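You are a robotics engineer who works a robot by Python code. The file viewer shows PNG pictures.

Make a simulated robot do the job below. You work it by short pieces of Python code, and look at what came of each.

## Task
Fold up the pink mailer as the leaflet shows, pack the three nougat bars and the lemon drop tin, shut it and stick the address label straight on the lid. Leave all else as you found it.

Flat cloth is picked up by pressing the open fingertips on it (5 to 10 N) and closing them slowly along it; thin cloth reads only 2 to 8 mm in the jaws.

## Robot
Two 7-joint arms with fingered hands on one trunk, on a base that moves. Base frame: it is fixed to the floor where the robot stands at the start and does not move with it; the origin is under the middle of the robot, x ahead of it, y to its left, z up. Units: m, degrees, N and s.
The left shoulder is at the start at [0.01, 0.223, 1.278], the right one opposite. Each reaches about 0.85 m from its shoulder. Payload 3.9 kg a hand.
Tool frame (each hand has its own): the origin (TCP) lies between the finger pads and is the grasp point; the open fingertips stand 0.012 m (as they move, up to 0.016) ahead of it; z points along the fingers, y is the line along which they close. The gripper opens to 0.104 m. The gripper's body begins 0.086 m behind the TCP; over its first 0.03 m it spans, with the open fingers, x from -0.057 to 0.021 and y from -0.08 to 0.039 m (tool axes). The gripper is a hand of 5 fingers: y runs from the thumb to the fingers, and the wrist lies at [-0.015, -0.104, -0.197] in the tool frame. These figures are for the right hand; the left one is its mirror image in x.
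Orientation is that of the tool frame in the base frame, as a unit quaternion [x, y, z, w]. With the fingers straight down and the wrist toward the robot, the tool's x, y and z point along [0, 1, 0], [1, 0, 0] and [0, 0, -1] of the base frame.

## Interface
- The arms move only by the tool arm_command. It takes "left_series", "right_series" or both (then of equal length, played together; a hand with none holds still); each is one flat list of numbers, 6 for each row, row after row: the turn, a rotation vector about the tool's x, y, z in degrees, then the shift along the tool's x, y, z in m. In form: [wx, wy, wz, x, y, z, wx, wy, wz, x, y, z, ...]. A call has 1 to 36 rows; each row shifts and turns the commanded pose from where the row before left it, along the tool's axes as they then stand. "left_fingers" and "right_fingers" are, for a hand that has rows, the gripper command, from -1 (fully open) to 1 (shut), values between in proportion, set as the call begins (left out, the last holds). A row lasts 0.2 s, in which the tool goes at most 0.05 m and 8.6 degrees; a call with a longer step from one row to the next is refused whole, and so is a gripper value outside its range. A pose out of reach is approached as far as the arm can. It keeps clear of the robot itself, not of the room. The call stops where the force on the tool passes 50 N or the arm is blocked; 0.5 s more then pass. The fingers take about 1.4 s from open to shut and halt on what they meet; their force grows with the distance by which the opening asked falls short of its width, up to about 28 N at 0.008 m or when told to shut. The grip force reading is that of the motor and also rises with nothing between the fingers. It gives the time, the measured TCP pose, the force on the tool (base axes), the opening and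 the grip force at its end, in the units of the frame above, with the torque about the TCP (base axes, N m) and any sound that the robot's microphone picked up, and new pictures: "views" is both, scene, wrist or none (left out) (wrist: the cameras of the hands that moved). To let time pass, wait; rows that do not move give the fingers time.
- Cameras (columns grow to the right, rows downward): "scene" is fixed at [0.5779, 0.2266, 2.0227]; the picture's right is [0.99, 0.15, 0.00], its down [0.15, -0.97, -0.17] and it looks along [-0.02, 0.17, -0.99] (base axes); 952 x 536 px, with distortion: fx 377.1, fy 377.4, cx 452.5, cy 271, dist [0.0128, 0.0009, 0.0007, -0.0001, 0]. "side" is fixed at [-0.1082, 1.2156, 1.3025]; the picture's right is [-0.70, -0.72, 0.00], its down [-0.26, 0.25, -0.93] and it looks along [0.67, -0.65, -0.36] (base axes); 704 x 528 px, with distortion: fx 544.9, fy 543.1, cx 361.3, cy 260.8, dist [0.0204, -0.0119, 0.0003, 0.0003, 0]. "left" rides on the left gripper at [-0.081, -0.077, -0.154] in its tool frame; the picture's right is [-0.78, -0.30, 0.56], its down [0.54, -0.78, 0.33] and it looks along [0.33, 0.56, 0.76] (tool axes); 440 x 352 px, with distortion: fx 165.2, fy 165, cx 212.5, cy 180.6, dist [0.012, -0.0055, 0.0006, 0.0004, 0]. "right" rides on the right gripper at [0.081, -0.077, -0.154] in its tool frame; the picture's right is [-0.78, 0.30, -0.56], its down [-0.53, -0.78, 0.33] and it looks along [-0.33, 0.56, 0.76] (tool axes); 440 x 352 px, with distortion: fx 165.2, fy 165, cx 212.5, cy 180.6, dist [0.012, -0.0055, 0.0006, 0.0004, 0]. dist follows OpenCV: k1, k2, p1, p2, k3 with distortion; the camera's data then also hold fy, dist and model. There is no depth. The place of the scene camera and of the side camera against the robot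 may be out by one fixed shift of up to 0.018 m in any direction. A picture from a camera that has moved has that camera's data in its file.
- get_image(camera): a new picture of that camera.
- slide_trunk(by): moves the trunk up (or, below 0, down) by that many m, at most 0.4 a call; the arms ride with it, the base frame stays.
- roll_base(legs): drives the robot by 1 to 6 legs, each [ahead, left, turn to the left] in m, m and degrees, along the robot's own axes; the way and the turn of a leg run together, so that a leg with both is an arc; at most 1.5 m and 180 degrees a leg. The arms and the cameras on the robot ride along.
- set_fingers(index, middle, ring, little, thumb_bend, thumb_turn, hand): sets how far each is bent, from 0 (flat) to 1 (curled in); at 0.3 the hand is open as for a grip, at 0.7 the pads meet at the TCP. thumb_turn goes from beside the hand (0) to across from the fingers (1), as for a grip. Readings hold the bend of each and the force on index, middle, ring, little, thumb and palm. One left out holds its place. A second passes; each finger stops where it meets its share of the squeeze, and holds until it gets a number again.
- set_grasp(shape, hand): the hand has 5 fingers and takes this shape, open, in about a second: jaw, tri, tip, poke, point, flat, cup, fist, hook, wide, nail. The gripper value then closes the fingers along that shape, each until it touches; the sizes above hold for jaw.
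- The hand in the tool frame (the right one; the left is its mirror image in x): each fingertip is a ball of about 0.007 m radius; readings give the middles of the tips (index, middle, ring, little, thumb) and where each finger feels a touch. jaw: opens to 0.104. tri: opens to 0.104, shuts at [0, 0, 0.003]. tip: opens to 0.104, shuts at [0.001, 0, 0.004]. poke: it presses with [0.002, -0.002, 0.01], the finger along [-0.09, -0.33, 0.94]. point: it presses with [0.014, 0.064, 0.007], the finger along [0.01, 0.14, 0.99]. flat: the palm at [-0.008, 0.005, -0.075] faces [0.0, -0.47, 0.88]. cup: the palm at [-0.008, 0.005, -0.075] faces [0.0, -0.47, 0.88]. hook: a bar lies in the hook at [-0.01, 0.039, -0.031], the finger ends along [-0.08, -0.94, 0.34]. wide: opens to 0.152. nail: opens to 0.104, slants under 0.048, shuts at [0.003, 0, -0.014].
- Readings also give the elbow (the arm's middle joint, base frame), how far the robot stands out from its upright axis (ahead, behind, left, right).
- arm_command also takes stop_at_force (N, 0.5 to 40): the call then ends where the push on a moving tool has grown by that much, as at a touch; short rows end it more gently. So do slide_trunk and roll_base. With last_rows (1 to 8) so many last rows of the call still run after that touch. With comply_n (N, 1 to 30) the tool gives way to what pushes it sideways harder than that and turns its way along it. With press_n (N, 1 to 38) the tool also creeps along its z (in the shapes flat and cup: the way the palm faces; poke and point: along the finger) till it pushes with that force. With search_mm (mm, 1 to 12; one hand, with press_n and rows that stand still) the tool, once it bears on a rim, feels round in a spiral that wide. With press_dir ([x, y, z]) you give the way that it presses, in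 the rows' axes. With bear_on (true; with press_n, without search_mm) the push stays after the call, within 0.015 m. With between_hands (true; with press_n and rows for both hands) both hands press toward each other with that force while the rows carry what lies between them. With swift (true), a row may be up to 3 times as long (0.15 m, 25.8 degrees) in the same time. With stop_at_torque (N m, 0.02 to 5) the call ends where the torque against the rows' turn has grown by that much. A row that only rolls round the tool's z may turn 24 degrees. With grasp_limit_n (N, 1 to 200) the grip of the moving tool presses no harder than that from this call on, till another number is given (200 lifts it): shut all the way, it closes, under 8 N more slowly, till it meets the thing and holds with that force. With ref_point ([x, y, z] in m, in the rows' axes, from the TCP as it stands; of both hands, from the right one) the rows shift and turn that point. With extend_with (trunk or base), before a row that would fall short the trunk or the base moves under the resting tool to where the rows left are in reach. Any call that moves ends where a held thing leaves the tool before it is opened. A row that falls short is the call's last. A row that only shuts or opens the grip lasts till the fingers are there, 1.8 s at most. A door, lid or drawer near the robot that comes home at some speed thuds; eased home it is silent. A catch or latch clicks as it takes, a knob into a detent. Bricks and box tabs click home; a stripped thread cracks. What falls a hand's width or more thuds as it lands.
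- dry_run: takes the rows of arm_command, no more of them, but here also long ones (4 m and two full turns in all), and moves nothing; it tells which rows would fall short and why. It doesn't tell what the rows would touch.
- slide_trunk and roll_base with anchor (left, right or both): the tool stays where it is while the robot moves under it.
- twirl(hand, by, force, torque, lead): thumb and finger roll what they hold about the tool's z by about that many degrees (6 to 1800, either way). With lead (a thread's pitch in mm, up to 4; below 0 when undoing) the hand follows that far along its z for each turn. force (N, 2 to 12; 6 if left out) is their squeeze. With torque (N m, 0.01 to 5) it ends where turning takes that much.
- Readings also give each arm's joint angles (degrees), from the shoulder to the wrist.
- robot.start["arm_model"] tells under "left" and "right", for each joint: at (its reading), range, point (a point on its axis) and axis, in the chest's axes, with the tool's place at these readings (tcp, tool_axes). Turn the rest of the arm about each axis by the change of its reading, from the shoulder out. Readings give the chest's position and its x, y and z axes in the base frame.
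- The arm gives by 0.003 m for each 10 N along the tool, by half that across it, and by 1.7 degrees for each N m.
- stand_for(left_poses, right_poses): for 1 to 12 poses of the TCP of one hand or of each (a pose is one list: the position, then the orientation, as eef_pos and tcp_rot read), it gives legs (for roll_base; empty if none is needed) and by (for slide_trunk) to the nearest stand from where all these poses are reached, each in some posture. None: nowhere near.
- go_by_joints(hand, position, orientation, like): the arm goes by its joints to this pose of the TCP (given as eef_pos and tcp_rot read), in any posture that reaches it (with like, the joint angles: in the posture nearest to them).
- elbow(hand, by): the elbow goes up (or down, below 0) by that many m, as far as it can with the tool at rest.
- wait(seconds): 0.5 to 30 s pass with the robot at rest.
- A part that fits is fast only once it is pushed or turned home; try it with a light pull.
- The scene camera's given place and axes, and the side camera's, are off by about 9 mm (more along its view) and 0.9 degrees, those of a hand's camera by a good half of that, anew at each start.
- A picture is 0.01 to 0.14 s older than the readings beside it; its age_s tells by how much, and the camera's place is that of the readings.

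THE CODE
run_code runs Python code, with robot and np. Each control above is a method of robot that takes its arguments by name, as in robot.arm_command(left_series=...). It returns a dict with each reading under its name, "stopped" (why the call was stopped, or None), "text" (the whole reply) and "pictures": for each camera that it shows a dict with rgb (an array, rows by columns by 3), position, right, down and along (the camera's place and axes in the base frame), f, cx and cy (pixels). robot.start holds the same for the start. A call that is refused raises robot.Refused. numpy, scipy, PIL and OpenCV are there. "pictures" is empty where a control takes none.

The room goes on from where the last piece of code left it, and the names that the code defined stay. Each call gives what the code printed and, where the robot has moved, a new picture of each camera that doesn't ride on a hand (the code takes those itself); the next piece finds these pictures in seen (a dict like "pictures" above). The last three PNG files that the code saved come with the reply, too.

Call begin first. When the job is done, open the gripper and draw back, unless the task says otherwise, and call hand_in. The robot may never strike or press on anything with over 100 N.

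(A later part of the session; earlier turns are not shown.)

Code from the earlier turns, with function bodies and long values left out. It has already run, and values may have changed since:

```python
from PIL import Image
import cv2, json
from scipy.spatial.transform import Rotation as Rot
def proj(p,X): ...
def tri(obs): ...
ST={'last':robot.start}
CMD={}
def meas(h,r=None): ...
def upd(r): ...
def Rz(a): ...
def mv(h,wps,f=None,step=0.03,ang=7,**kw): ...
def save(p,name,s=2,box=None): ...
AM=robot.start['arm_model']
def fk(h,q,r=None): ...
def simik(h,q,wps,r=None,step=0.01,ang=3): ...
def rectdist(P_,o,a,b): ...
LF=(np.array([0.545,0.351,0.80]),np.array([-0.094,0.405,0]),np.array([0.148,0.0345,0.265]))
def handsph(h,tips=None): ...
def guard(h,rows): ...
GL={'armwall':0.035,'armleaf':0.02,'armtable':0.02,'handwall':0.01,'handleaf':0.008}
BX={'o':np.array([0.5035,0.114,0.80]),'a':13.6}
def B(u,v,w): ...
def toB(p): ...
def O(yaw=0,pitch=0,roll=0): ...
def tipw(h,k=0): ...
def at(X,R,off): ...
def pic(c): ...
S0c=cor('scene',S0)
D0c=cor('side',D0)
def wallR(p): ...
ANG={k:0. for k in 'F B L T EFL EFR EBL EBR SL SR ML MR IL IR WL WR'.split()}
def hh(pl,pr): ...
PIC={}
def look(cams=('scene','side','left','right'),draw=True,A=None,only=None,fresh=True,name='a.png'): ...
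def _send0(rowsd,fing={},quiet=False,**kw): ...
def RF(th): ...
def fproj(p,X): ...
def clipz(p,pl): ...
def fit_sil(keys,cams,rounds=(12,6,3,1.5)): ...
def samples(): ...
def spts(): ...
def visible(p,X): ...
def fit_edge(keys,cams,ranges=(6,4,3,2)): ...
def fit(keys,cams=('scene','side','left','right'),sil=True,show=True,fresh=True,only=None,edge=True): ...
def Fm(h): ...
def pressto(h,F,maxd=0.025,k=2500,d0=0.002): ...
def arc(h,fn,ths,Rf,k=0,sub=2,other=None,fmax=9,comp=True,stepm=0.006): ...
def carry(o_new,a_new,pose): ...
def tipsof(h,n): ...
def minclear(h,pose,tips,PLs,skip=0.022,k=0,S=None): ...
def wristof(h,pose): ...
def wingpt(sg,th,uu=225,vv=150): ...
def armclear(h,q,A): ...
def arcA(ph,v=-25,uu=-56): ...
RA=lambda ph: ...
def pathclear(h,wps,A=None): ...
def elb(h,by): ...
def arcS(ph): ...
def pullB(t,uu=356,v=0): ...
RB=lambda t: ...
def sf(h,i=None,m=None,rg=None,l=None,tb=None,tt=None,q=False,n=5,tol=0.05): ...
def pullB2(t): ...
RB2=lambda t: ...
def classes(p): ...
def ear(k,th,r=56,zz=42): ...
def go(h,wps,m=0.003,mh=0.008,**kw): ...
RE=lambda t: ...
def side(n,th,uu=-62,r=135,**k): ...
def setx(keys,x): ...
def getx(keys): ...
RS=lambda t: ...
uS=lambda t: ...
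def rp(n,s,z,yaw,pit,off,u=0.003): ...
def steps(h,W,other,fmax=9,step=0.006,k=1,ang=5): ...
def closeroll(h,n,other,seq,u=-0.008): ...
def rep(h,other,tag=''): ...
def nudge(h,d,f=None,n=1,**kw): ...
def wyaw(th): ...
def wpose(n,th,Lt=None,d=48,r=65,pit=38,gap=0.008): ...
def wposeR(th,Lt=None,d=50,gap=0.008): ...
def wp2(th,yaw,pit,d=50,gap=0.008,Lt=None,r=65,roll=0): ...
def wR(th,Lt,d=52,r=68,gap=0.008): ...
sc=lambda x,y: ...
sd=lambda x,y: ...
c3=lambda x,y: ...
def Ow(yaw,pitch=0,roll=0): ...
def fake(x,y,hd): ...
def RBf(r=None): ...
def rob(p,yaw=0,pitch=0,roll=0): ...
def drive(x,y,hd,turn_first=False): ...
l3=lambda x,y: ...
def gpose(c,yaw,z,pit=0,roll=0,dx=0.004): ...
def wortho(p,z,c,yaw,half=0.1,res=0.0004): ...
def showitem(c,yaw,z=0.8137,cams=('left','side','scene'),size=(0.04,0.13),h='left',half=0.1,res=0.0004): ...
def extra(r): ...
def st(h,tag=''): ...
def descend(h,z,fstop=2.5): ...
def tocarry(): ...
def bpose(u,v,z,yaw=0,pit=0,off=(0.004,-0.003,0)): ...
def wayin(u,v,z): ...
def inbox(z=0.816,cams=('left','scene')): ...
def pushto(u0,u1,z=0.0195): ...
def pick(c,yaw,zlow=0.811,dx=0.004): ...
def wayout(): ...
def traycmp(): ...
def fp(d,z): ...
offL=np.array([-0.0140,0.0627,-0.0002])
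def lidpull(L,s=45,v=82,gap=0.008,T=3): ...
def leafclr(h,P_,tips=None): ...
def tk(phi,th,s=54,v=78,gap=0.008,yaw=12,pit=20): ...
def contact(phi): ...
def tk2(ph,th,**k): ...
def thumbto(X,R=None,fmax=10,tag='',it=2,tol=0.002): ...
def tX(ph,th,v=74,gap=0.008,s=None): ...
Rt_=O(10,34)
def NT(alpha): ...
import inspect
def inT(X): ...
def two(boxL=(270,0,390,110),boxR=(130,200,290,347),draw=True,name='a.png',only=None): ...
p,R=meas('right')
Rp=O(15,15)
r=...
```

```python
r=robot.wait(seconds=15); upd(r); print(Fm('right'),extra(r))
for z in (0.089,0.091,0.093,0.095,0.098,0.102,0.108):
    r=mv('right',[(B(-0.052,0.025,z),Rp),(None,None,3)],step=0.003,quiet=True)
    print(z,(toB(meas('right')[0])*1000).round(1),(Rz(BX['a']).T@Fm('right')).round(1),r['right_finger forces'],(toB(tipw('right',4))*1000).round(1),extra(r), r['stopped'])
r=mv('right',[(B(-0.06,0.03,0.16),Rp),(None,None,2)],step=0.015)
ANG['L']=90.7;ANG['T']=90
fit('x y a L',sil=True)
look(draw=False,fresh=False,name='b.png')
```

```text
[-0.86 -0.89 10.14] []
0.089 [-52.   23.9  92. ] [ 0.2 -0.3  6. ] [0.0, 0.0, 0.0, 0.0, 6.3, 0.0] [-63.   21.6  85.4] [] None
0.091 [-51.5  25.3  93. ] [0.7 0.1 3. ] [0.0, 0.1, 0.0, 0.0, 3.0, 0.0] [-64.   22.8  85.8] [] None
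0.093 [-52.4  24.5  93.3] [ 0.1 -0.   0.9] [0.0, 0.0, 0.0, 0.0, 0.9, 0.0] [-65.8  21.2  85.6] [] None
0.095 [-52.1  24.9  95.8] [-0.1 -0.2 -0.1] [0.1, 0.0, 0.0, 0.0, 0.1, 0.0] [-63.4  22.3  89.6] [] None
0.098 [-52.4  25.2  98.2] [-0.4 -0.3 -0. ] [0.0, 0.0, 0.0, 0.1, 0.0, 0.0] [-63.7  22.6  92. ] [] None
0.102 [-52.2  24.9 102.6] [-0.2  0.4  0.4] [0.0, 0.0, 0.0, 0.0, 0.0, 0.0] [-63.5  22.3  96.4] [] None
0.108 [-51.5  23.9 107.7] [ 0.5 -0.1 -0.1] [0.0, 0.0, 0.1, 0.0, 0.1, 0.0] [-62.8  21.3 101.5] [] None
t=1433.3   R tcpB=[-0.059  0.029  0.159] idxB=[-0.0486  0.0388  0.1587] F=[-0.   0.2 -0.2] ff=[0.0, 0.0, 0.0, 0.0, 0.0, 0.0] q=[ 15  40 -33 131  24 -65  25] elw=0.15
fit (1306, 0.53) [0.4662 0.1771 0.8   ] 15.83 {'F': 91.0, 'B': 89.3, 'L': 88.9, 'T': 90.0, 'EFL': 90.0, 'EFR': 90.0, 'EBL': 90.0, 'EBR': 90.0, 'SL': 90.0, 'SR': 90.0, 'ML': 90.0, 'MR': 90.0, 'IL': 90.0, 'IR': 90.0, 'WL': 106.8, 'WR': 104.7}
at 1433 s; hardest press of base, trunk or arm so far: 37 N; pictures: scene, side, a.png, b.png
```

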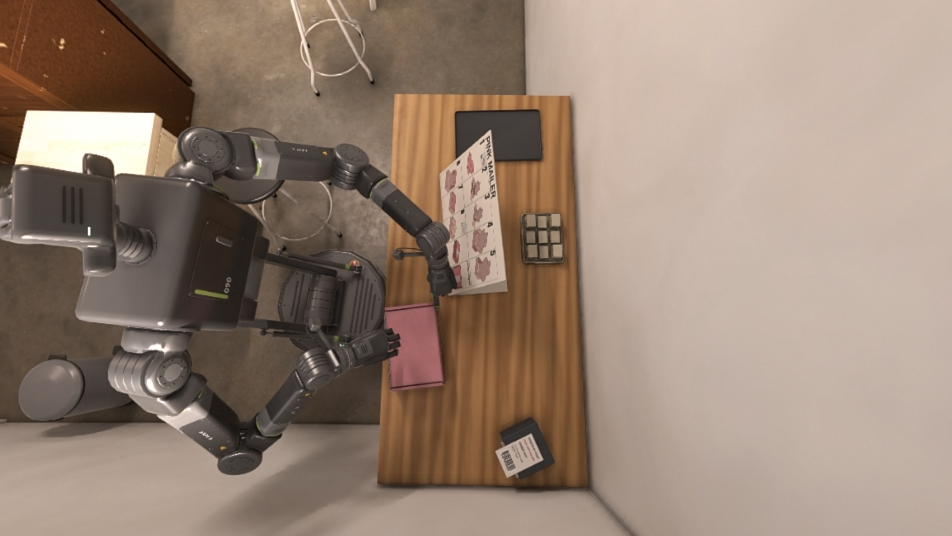

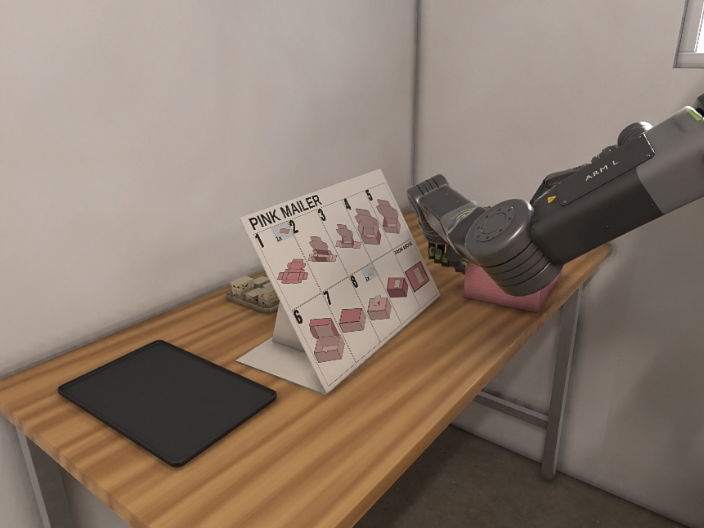

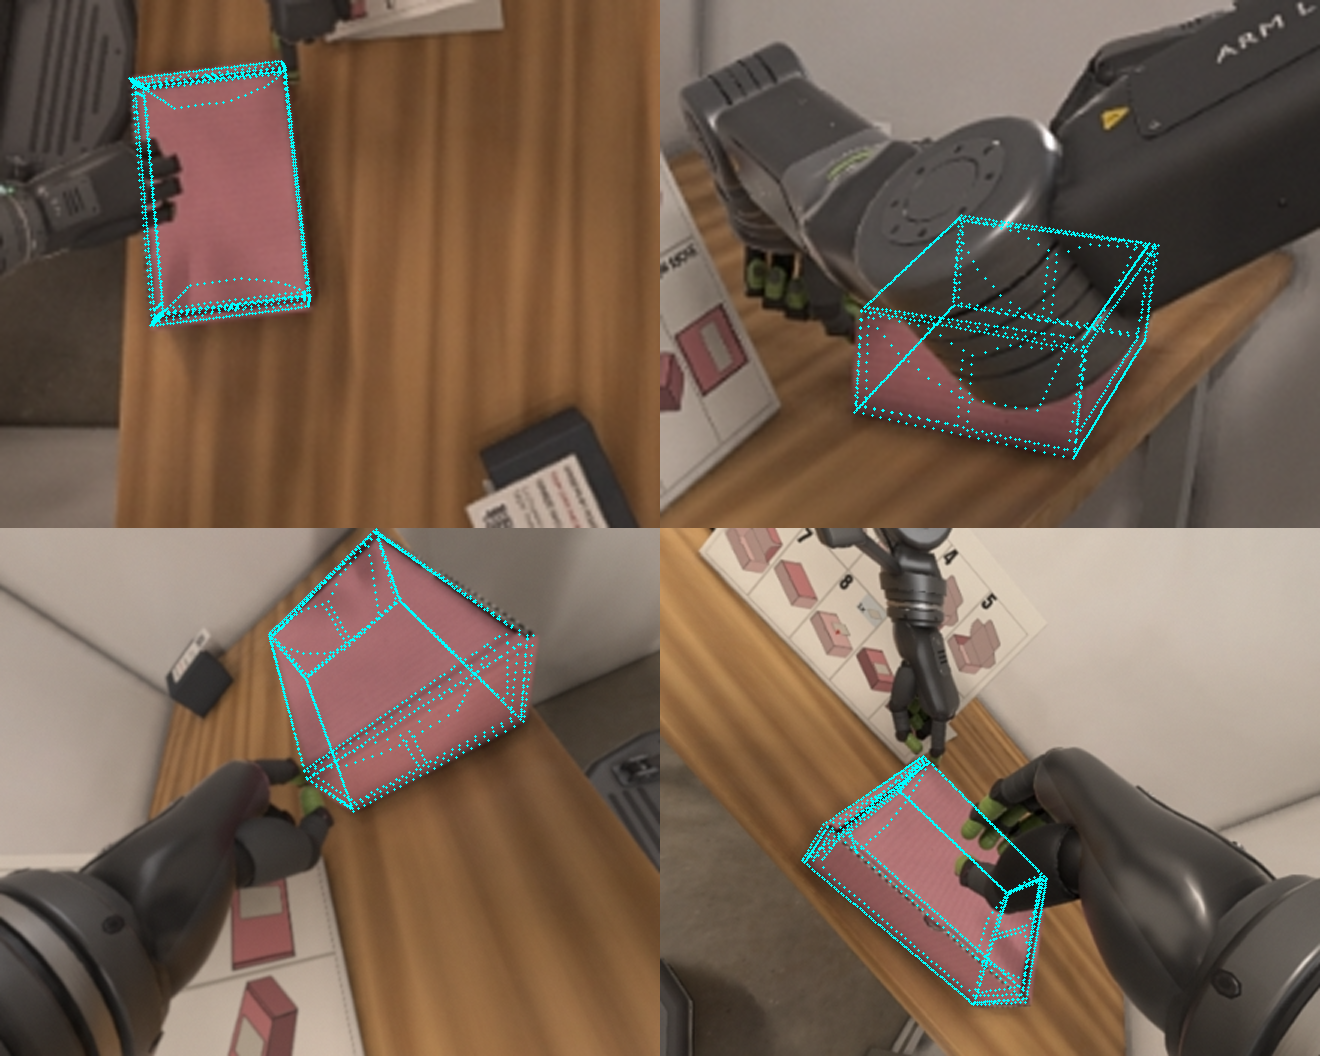

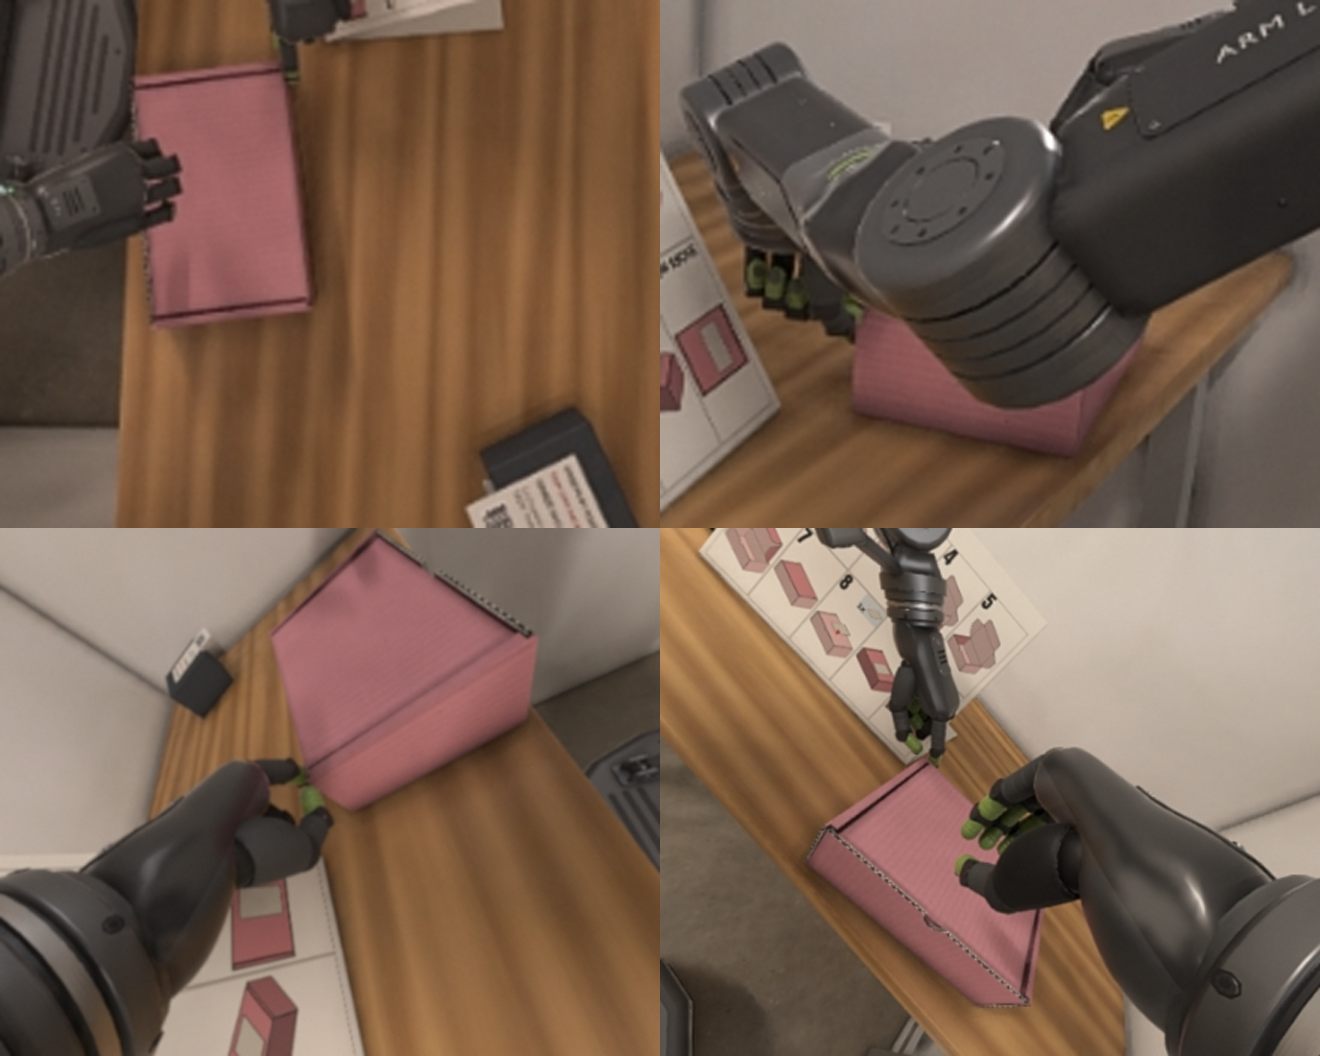

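```python
pL,RL=CMD['left']
print(toB(tipw('left',0)))
W=[at(B(0.094,0.110,0.075),RL,offL),at(B(0.094,0.125,0.11),RL,offL),at(B(0.085,0.145,0.135),RL,offL),at(B(0.0,0.14,0.20),RL,offL)]
r=mv('left',W[:1],step=0.008,stop_at_force=5)
r=mv('left',W[1:],step=0.015,stop_at_force=6)
for c in ('scene','side'): PIC[c]=pic(c)
save(PIC['scene'],'a.png',10,(480,405,575,495))
save(PIC['side'],'b.png',8,(400,170,520,270))
```

```text
[0.088  0.1042 0.0539]
t=1435.3   L tcpB=[0.103 0.175 0.073] idxB=[0.094  0.1115 0.073 ] F=[ 0.4  0.2 -0.2] ff=[0.0, 0.0, 0.0, 0.0, 0.0, 0.0] q=[ 50  21 -54  70  72 -63 -41]
t=1442.8   L tcpB=[0.01  0.206 0.2  ] idxB=[0.0008 0.1423 0.2   ] F=[-0.2  0.3  0. ] ff=[0.0, 0.0, 0.1, 0.1, 0.1, 0.1] q=[ 52  35 -52 106  73 -75 -16]
at 1443 s; hardest press of base, trunk or arm so far: 37 N; pictures: scene, side, a.png, b.png
```

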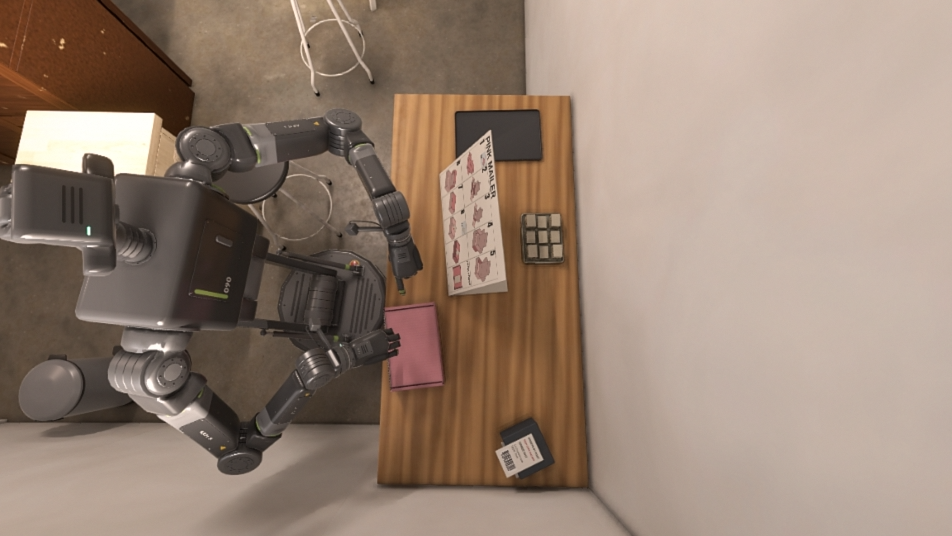

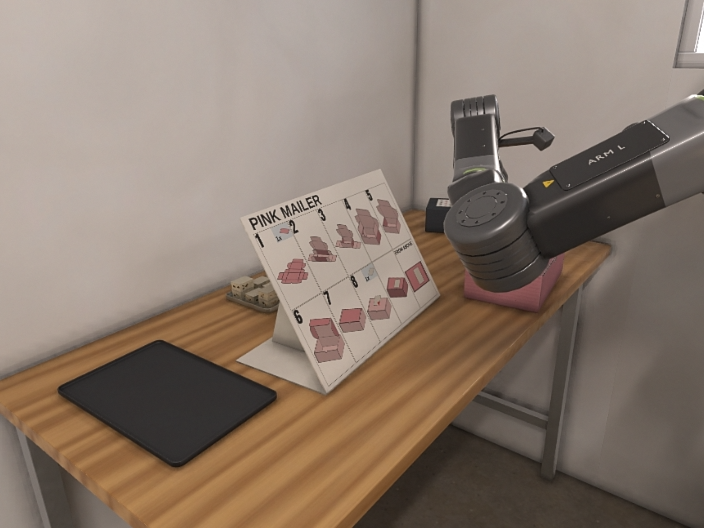

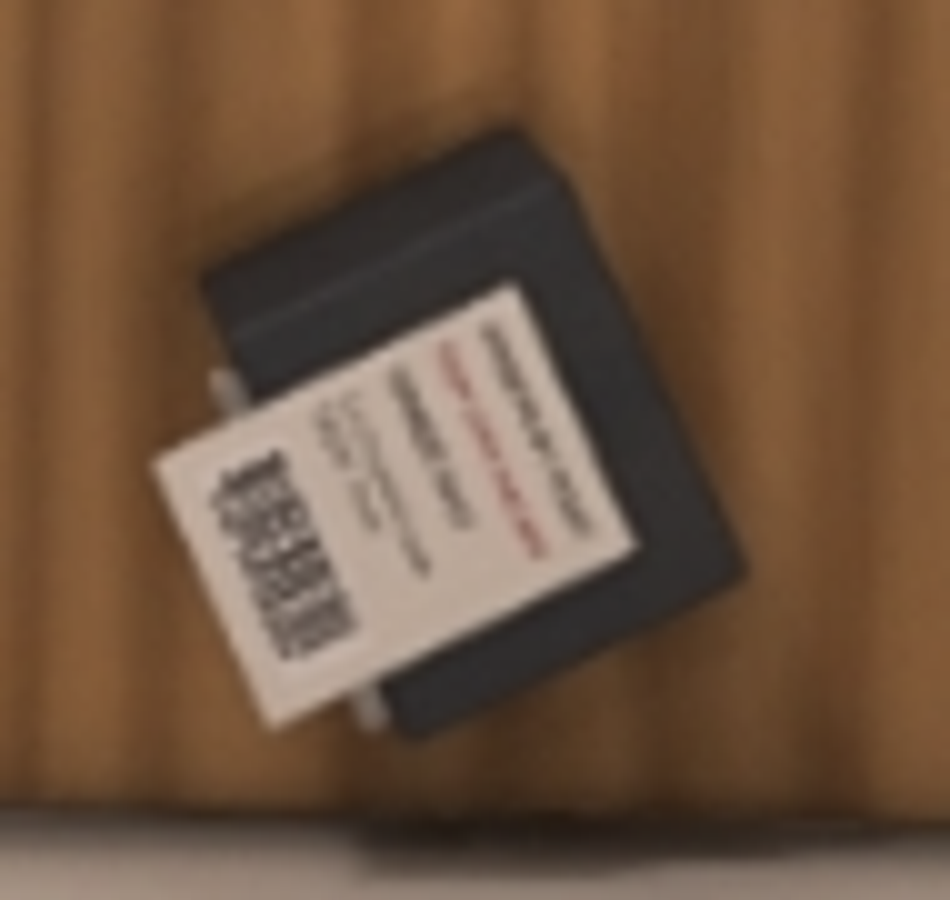

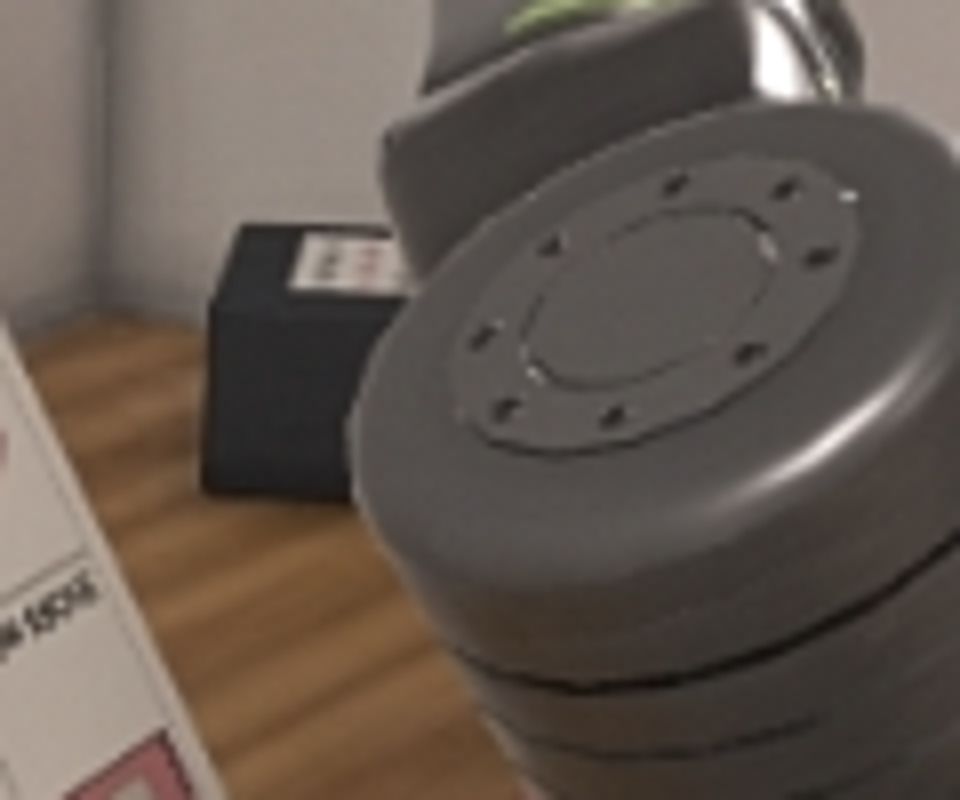

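```python
print(type(S0c),type(D0c), S0c.keys() if isinstance(S0c,dict) else None)
save(D0c,'b.png',10,(410,180,500,250))
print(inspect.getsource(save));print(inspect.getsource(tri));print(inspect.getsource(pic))
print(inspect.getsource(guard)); print(GL); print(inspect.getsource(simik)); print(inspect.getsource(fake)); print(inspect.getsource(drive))
```

```text
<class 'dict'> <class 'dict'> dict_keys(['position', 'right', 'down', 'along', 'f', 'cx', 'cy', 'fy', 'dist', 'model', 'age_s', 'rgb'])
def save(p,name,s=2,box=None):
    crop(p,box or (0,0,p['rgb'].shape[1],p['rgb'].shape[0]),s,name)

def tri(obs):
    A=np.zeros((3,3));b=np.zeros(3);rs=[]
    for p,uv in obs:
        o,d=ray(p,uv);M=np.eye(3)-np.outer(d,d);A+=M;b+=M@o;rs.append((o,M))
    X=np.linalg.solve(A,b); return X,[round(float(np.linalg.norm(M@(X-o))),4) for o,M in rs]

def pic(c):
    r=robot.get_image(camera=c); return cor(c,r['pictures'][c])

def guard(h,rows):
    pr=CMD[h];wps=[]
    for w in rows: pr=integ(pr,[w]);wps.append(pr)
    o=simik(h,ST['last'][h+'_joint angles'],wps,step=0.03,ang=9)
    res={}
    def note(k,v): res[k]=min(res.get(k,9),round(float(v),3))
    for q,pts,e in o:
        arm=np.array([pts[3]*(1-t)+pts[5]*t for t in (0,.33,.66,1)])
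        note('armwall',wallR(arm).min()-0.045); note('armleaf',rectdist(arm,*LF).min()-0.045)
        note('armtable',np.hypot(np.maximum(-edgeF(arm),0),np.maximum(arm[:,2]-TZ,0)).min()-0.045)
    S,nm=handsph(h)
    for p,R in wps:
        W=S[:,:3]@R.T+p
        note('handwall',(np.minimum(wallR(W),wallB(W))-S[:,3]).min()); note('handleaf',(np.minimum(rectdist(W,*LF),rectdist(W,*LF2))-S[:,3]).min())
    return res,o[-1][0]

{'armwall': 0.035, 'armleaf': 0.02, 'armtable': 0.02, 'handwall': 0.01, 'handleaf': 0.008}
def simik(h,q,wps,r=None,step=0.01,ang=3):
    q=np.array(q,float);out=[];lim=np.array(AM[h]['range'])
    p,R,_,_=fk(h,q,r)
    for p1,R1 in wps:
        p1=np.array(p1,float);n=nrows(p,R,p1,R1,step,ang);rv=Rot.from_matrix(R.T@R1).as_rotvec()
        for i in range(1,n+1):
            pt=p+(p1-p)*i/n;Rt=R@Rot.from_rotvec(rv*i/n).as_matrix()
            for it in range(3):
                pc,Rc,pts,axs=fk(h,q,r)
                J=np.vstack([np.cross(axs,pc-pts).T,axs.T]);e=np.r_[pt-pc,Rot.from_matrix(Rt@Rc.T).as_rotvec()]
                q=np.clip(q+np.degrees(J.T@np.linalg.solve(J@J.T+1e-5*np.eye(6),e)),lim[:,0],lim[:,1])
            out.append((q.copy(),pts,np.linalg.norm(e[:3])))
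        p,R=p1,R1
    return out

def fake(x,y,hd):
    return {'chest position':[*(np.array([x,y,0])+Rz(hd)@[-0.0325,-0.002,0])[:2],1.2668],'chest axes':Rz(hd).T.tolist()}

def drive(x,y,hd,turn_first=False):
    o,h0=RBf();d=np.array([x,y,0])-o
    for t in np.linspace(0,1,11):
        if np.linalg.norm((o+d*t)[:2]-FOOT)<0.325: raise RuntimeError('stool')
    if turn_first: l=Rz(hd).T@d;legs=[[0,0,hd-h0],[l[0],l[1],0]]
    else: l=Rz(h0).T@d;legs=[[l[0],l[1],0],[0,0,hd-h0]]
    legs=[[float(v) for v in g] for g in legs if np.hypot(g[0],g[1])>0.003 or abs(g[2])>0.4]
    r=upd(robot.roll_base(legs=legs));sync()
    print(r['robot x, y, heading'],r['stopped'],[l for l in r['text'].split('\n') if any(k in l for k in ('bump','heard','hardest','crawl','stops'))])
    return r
at 1443 s; hardest press of base, trunk or arm so far: 37 N; pictures: b.png
```

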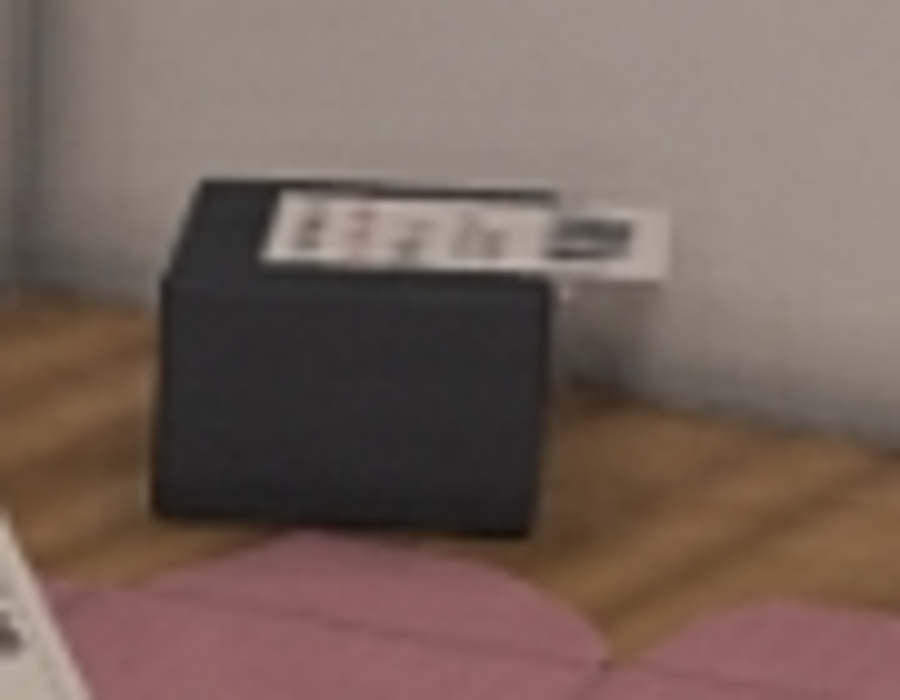

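```python
sc=lambda x,y:(480+x/10-0.5,405+y/10-0.5)
sd=lambda x,y:(410+x/10-0.5,180+y/10-0.5)
PS=PIC['scene']
LC={}
for nm,a,b in (('farL',(514,283),(261,260)),('farR',(637,544),(282,192)),('nearR',(271,729),(671,208)),('nearL',(151,462),(667,280)),
               ('blkFarL',(565,178),(163,278)),('blkFarR',(748,575),(202,180)),('blkNearR',(415,745),(556,192)),('blkNearL',(228,335),(553,296)),('botFarL',(518,122),(150,517)),('botNearL',(196,277),(532,536))):
    X,e=tri([(PS,sc(*a)),(D0c,sd(*b))]);LC[nm]=X;print(nm,X.round(4),e, 'wall',round(float(wallR(X[None])[0]),3))
print(np.linalg.norm(LC['farL']-LC['nearL']),np.linalg.norm(LC['farR']-LC['nearR']),np.linalg.norm(LC['farL']-LC['farR']),np.linalg.norm(LC['nearL']-LC['nearR']))
d=(LC['farL']+LC['farR']-LC['nearL']-LC['nearR']);print(np.degrees(np.arctan2(d[1],d[0])))
print(AM['right']['range'],AM['left']['range'])
```

```text
farL [ 0.8476 -0.0115  0.8747] [0.0004, 0.0004] wall 0.163
farR [ 0.8902 -0.0751  0.8752] [0.0002, 0.0002] wall 0.094
nearR [ 0.794  -0.1397  0.8753] [0.0002, 0.0002] wall 0.044
nearL [ 0.7512 -0.0759  0.8743] [0.0004, 0.0004] wall 0.113
blkFarL [0.8591 0.019  0.8732] [0.0005, 0.0005] wall 0.191
blkFarR [ 0.9235 -0.0786  0.8722] [0.0007, 0.0007] wall 0.085
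blkNearR [ 0.8348 -0.1381  0.8732] [0.0001, 0.0001] wall 0.039
blkNearL [ 0.767  -0.0398  0.8739] [0.0013, 0.0013] wall 0.147
botFarL [0.8604 0.0197 0.8001] [0.0004, 0.0004] wall 0.192
botNearL [ 0.7681 -0.0408  0.8011] [0.0, 0.0] wall 0.145
0.11591466981437801 0.11590448415831289 0.07657226433781879 0.07684095866730743
33.82923808914518
[[-66.0, 170.0], [-23.0, 147.0], [-147.0, 147.0], [2.0, 144.0], [-164.0, 164.0], [-115.0, 115.0], [-172.0, 172.0]] [[-66.0, 170.0], [-23.0, 147.0], [-147.0, 147.0], [2.0, 144.0], [-164.0, 164.0], [-115.0, 115.0], [-172.0, 172.0]]
at 1443 s; hardest press of base, trunk or arm so far: 37 N; pictures: none, as the robot has not moved
```

```python
print(LF)
for c in ('left','right'): PIC[c]=pic(c)
Image.fromarray(np.hstack([cv2.resize(PIC[c]['rgb'],None,fx=2,fy=2,interpolation=cv2.INTER_CUBIC) for c in ('left','right')])).save('a.png')
print(PIC['left']['position'],PIC['left']['along'])
```

```text
(array([0.545, 0.351, 0.8  ]), array([-0.094,  0.405,  0.   ]), array([0.148 , 0.0345, 0.265 ]))
[0.3165 0.4198 1.1592] [ 0.5053 -0.4109 -0.7588]
at 1443 s; hardest press of base, trunk or arm so far: 37 N; pictures: a.png
```

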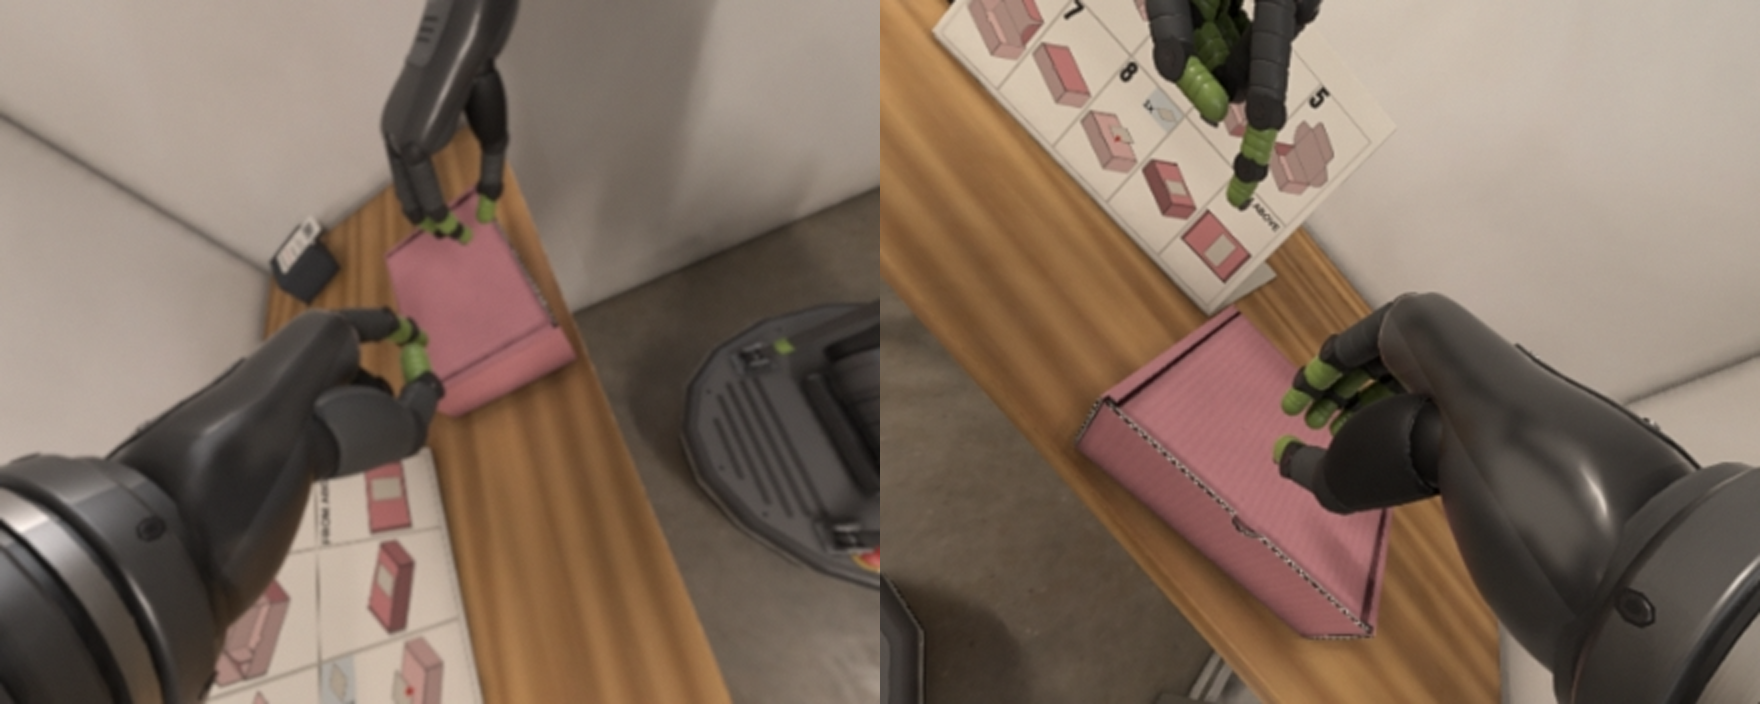

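```python
CAMOFF={'left':np.array([-0.081,-0.077,-0.154]),'right':np.array([0.081,-0.077,-0.154])}
CAMR={'left':np.array([[-0.78,-0.30,0.56],[0.54,-0.78,0.33],[0.33,0.56,0.76]]),'right':np.array([[-0.78,0.30,-0.56],[-0.53,-0.78,0.33],[-0.33,0.56,0.76]])}
def campx(h,p,R,X):
    c=CAMR[h]@(R.T@(X-p)-CAMOFF[h]); return np.array([212.5+165.2*c[0]/c[2],180.6+165*c[1]/c[2]]),c
P10=LF[0]+0.1*LF[1]+0.24*LF[2]
nL=np.cross(LF[2],LF[1]);nL/=np.linalg.norm(nL);print(nL,P10)
rng=np.random.default_rng(0);best=[]
S,nm=handsph('left')
for i in range(40000):
    yaw,pit,rol=rng.uniform(-100,-20),rng.uniform(-5,60),rng.uniform(-20,20)
    R=O(yaw,pit,rol);p=np.array([rng.uniform(0.3,0.6),rng.uniform(0.2,0.5),rng.uniform(0.84,1.05)])
    uv,c=campx('left',p,R,P10)
    if c[2]<0 or not(250<uv[0]<360 and 130<uv[1]<280): continue
    W=S[:,:3]@R.T+p
    if (rectdist(W,*LF)-S[:,3]).min()<0.025 or (W[:,2]-S[:,3]).min()<0.83: continue
    Wb=np.array([toB(w) for w in W]);d=np.linalg.norm(np.maximum(np.abs(Wb-[0,0,0.04])-[0.078,0.122,0.04],0),axis=1)-S[:,3]
    if d.min()<0.02: continue
    cam=p+R@CAMOFF['left'];v=cam-P10;dist=np.linalg.norm(v)
    best.append((dist/np.sqrt(max(np.dot(v/dist,nL),0.01)),dist,round(yaw),round(pit),round(rol),p.round(3),uv.round()))
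best.sort(key=lambda x:x[0])
for b in best[:10]: print(b)
```

```text
[-0.845  -0.1961  0.4975] [0.5711 0.3998 0.8636]
(np.float64(0.20591871779176008), np.float64(0.2041069749702122), -46, 57, 8, array([0.575, 0.4  , 0.934]), array([253., 264.]))
(np.float64(0.21302523946524055), np.float64(0.2046100586927045), -67, 51, 19, array([0.595, 0.407, 0.964]), array([297., 275.]))
(np.float64(0.21386753217065554), np.float64(0.21254283841622604), -31, 55, 20, array([0.549, 0.472, 0.95 ]), array([321., 221.]))
(np.float64(0.21460773709966524), np.float64(0.2100442684988461), -32, 57, 16, array([0.548, 0.423, 0.909]), array([257., 223.]))
(np.float64(0.21841627978338166), np.float64(0.2166631839665269), -28, 59, 14, array([0.547, 0.471, 0.954]), array([322., 233.]))
(np.float64(0.21863351039650245), np.float64(0.2137321841442212), -29, 54, 9, array([0.572, 0.488, 0.965]), array([347., 239.]))
(np.float64(0.22504555106380206), np.float64(0.2203848097421263), -66, 24, 18, array([0.594, 0.355, 0.943]), array([265., 279.]))
(np.float64(0.2257103598727479), np.float64(0.22570449331665124), -44, 45, 19, array([0.564, 0.4  , 0.949]), array([268., 255.]))
(np.float64(0.2258650675960934), np.float64(0.2189720473816104), -54, 45, 14, array([0.558, 0.428, 0.913]), array([255., 219.]))
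(np.float64(0.22591749513850226), np.float64(0.22231108424821067), -29, 57, 20, array([0.526, 0.465, 0.928]), array([299., 206.]))
at 1443 s; hardest press of base, trunk or arm so far: 37 N; pictures: none, as the robot has not moved
```

```python
def leafview(p,s0=0.0,s1=0.27,t0=0.0,t1=0.165,res=0.0003):
    e1=LF[1]/np.linalg.norm(LF[1]);e2=LF[2]-e1*np.dot(e1,LF[2]);e2/=np.linalg.norm(e2)
    ss=np.arange(s1,s0,-res);ts=np.arange(t1,t0,-res);S_,T_=np.meshgrid(ss,ts)
    X=LF[0]+S_.reshape(-1,1)*e1+T_.reshape(-1,1)*e2
    uv=proj(p,X).reshape(*S_.shape,2).astype(np.float32)
    return cv2.remap(np.asarray(p['rgb']).astype(np.uint8),uv[...,0],uv[...,1],cv2.INTER_CUBIC)
PIC['side']=pic('side')
Image.fromarray(np.vstack([leafview(PIC['right'],-0.01),leafview(PIC['side'],-0.01)])).save('a.png')
```

```text
at 1443 s; hardest press of base, trunk or arm so far: 37 N; pictures: a.png
```

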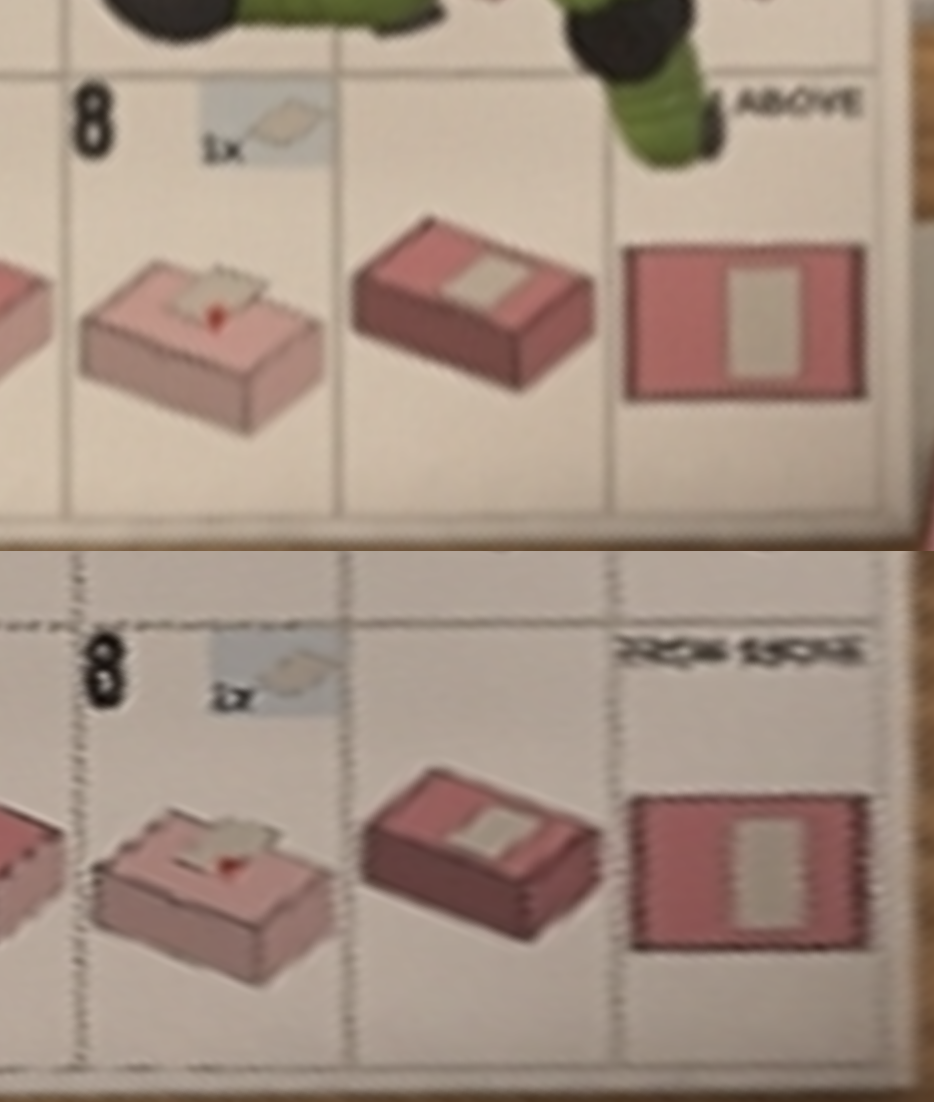

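```python
LA=33.83;la=np.array([np.cos(np.radians(LA)),np.sin(np.radians(LA)),0]);lb=np.array([-la[1],la[0],0])
LN=(LC['nearL']+LC['nearR'])/2;LN[2]=0.875
def LP(a,b,z=0): return LN+a*la+b*lb+[0,0,z]
def RBp(psi):
    z=np.array([np.cos(np.radians(psi)),np.sin(np.radians(psi)),0]);y=np.array([0,0,-1.]);return np.array([np.cross(y,z),y,z]).T
def quat(R): return Rot.from_matrix(R).as_quat().tolist()
def ikall(h,p,R,r=None,n=40,seed=0):
    rng=np.random.default_rng(seed);lim=np.array(AM[h]['range']);sol=[]
    for k in range(n):
        q=lim[:,0]+(lim[:,1]-lim[:,0])*rng.uniform(0.15,0.85,7)
        for it in range(60):
            pc,Rc,pts,axs=fk(h,q,r)
            J=np.vstack([np.cross(axs,pc-pts).T,axs.T]);e=np.r_[p-pc,Rot.from_matrix(R@Rc.T).as_rotvec()]
            if np.linalg.norm(e)<1e-4: break
            d=np.degrees(J.T@np.linalg.solve(J@J.T+1e-3*np.eye(6),e));d*=min(1,25/np.abs(d).max())
            q=np.clip(q+d,lim[:,0],lim[:,1])
        if np.linalg.norm(e)<1e-3: sol.append((q,pts,np.minimum(q-lim[:,0],lim[:,1]-q).min()))
    return sol
for psi in (-10,-25):
    p=LP(0.012,0.018);R=RBp(psi)
    r=robot.stand_for(left_poses=[[*p,*quat(R)],[*(p-0.05*R[:,2]),*quat(R)],[*(p+[-0.03,0,0.06]),*quat(R)]]);print(psi,'L',r['text'][:300])
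    r=robot.stand_for(right_poses=[[*p,*quat(R)],[*(p-0.05*R[:,2]),*quat(R)],[*(p+[-0.03,0,0.06]),*quat(R)]]);print(psi,'R',r['text'][:300])
    for h_,bs in (('left',(0.22,0.12,-10)),('left',(0.21,0.15,-20)),('right',(0.10,0.22,3))):
        sol=ikall(h_,p,R,fake(*bs));sol.sort(key=lambda s:-s[2])
        print(h_,bs,len(sol))
        for s in sol[:5]: print('   ',s[0].round(),'elbow',s[1][3].round(3),round(s[2]))
```

```text
-10 L legs: [[0.225, -0.225, 0.0]]
by: -0.2
-10 R legs: []
by: -0.3
left (0.22, 0.12, -10) 15
    [ 52. -11. -89.  53.  -2. -63. -90.] elbow [0.499 0.212 1.071] 12
    [ 51. -11. -88.  53.  -2. -63. -91.] elbow [0.498 0.212 1.07 ] 12
    [ 54. -11. -93.  53.   2. -63. -88.] elbow [0.505 0.211 1.079] 12
    [ 51. -11. -87.  53.  -3. -63. -92.] elbow [0.496 0.212 1.067] 12
    [ 46. -11. -77.  53. -11. -63. -97.] elbow [0.479 0.212 1.05 ] 12
left (0.21, 0.15, -20) 16
    [ 54.  -5. -88.  53.   1. -66. -87.] elbow [0.521 0.215 1.076] 18
    [ 52.  -6. -84.  53.  -2. -66. -89.] elbow [0.517 0.216 1.07 ] 17
    [ 51.  -6. -82.  53.  -4. -66. -90.] elbow [0.514 0.217 1.066] 17
    [  61.   -6. -102.   53.   12.  -65.  -78.] elbow [0.538 0.206 1.107] 17
    [ 47.  -6. -75.  53. -10. -66. -94.] elbow [0.501 0.218 1.052] 17
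right (0.1, 0.22, 3) 17
    [ 52.  38. -78.  68.   7. -41. -98.] elbow [ 0.344 -0.181  1.102] 61
    [  40.   34.  -55.   68.    4.  -42. -115.] elbow [ 0.318 -0.165  1.058] 57
    [  39.   33.  -53.   68.    4.  -43. -116.] elbow [ 0.316 -0.163  1.055] 56
    [  64.   38. -100.   68.   10.  -40.  -82.] elbow [ 0.37  -0.18   1.143] 47
    [  65.   38. -104.   68.   10.  -40.  -80.] elbow [ 0.374 -0.179  1.149] 43
-25 L legs: [[0.15, -0.225, 0.0]]
by: -0.2
-25 R legs: []
by: -0.3
left (0.22, 0.12, -10) 13
    [ 54.  -1. -93.  64.   2. -53. -97.] elbow [0.524 0.264 1.076] 22
    [  50.   -1.  -86.   64.   -1.  -53. -103.] elbow [0.51  0.266 1.059] 22
    [  48.   -1.  -82.   64.   -3.  -53. -106.] elbow [0.504 0.266 1.051] 22
    [ 58.  -1. -99.  64.   5. -52. -92.] elbow [0.534 0.259 1.093] 22
    [  46.   -1.  -79.   64.   -5.  -53. -108.] elbow [0.496 0.265 1.043] 22
left (0.21, 0.15, -20) 13
    [ 51.   4. -84.  65.  -1. -56. -98.] elbow [0.536 0.27  1.063] 27
    [  50.    4.  -82.   65.   -2.  -56. -100.] elbow [0.531 0.271 1.057] 27
    [ 59.   4. -99.  65.   6. -56. -87.] elbow [0.559 0.261 1.098] 27
    [ 60.   4. -99.  65.   6. -56. -87.] elbow [0.559 0.261 1.099] 27
    [  60.    4. -100.   65.    7.  -56.  -86.] elbow [0.561 0.259 1.103] 27
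right (0.1, 0.22, 3) 15
    [ 59.  31. -89.  63.  10. -55. -83.] elbow [ 0.377 -0.143  1.115] 54
    [ 53.  30. -77.  63.   6. -55. -89.] elbow [ 0.364 -0.141  1.093] 53
    [ 50.  30. -72.  63.   4. -56. -92.] elbow [ 0.358 -0.139  1.083] 53
    [  43.   26.  -56.   63.   -3.  -56. -102.] elbow [ 0.34  -0.126  1.054] 49
    [  41.   25.  -52.   63.   -5.  -56. -104.] elbow [ 0.336 -0.121  1.048] 48
at 1443 s; hardest press of base, trunk or arm so far: 37 N; pictures: scene, side
```

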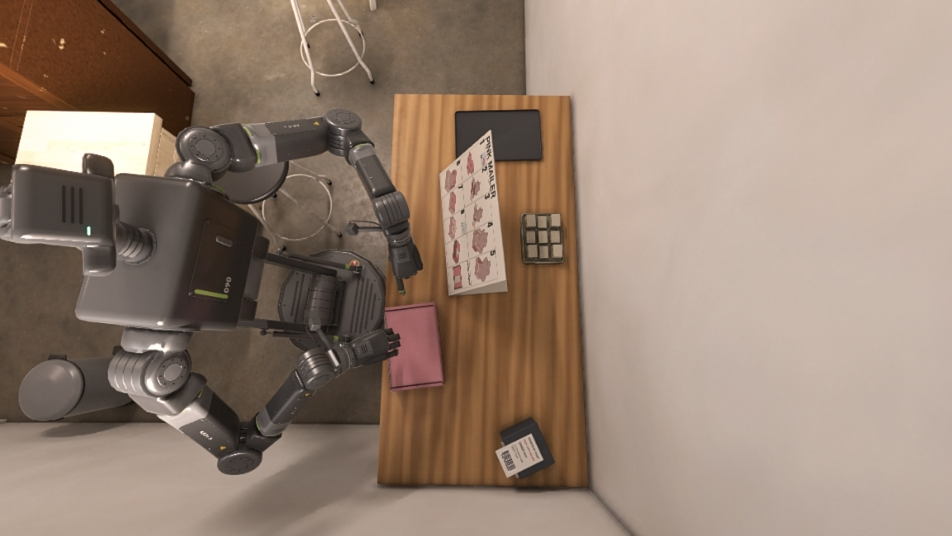

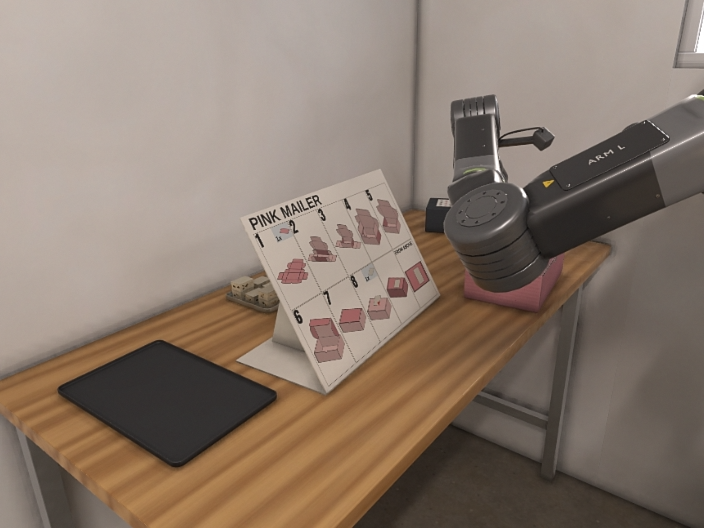

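```python
BS=(0.185,0.11,-20);FK=fake(*BS)
psi=-12;pG=LP(0.011,0.015);RG=RBp(psi)
sol=ikall('left',pG,RG,FK);sol.sort(key=lambda s:-s[2])
for s in sol[:4]: print(s[0].round(),s[1][3].round(3),s[1][5].round(3),round(s[2]))
def armsph(h,q,r=None):
    p,R,pts,_=fk(h,q,r);S,_n=handsph(h);W=np.c_[S[:,:3]@R.T+p,S[:,3]]
    A=[np.r_[pts[1]*(1-t)+pts[3]*t,0.065] for t in np.linspace(0,1,6)]+[np.r_[pts[3]*(1-t)+pts[5]*t,0.055] for t in np.linspace(0,1,6)]
    return np.vstack([A,W])
def sdist(A,B_): return float((np.linalg.norm(A[:,None,:3]-B_[None,:,:3],axis=2)-A[:,3][:,None]-B_[:,3][None]).min())
AL=armsph('left',sol[0][0],FK)
for q in ([55,0,-10,125,20,-30,20],[55,-8,-10,120,20,-40,20],[45,-5,-20,125,20,-50,20],[60,-10,-5,110,20,-50,20],[50,-8,-15,115,0,-20,20],[10,0,0,140,0,0,20],[20,0,-10,135,0,-10,20]):
    A=armsph('right',q,FK);p,R,pts,_=fk('right',q,FK)
    print(q,'wall',(wallR(A[:,:3])-A[:,3]).min().round(3),'left',round(sdist(A,AL),3),'tcp',p.round(2),'elb',pts[3].round(2),'wr',pts[5].round(2))
print(ST['last']['right_joint angles'],ST['last']['left_joint angles'])
print([ (k,v) for k,v in ST['last'].items() if 'stand' in k or 'trunk' in k or 'reach' in k])
```

```text
[ 57.   3. -92.  60.   5. -64. -85.] [0.524 0.215 1.087] [ 0.577 -0.063  0.979] 26
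[ 53.   3. -86.  60.   0. -64. -89.] [0.515 0.219 1.073] [ 0.577 -0.063  0.979] 26
[ 52.   3. -83.  60.  -1. -64. -91.] [0.51  0.219 1.067] [ 0.577 -0.063  0.979] 26
[ 49.   2. -77.  60.  -5. -63. -95.] [0.5   0.22  1.055] [ 0.577 -0.063  0.979] 25
[55, 0, -10, 125, 20, -30, 20] wall -0.019 left 0.146 tcp [ 0.55 -0.1   1.56] elb [ 0.38 -0.2   1.09] wr [ 0.41 -0.16  1.39]
[55, -8, -10, 120, 20, -40, 20] wall 0.022 left 0.118 tcp [ 0.61 -0.08  1.53] elb [ 0.39 -0.15  1.1 ] wr [ 0.44 -0.14  1.4 ]
[45, -5, -20, 125, 20, -50, 20] wall 0.026 left 0.13 tcp [ 0.62 -0.01  1.41] elb [ 0.36 -0.16  1.05] wr [ 0.43 -0.11  1.34]
[60, -10, -5, 110, 20, -50, 20] wall 0.01 left 0.119 tcp [ 0.67 -0.11  1.51] elb [ 0.41 -0.15  1.12] wr [ 0.48 -0.16  1.42]
[50, -8, -15, 115, 0, -20, 20] wall 0.032 left 0.117 tcp [ 0.63 -0.09  1.52] elb [ 0.38 -0.15  1.07] wr [ 0.48 -0.12  1.36]
[10, 0, 0, 140, 0, 0, 20] wall -0.029 left 0.224 tcp [ 0.48 -0.21  1.38] elb [ 0.19 -0.13  0.95] wr [ 0.35 -0.19  1.2 ]
[20, 0, -10, 135, 0, -10, 20] wall 0.015 left 0.193 tcp [ 0.54 -0.15  1.39] elb [ 0.24 -0.15  0.97] wr [ 0.39 -0.16  1.23]
[14.7, 39.9, -32.8, 130.7, 24.3, -65.1, 24.8] [51.8, 34.7, -51.7, 106.1, 72.6, -74.7, -15.5]
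[('trunk travel left (down, up)', [-0.379, 0.012]), ('stands out', [0.497, 0.312, 0.474, 0.502]), ('hardest press of base, trunk or arm so far', '37 N')]
at 1443 s; hardest press of base, trunk or arm so far: 37 N; pictures: none, as the robot has not moved
```

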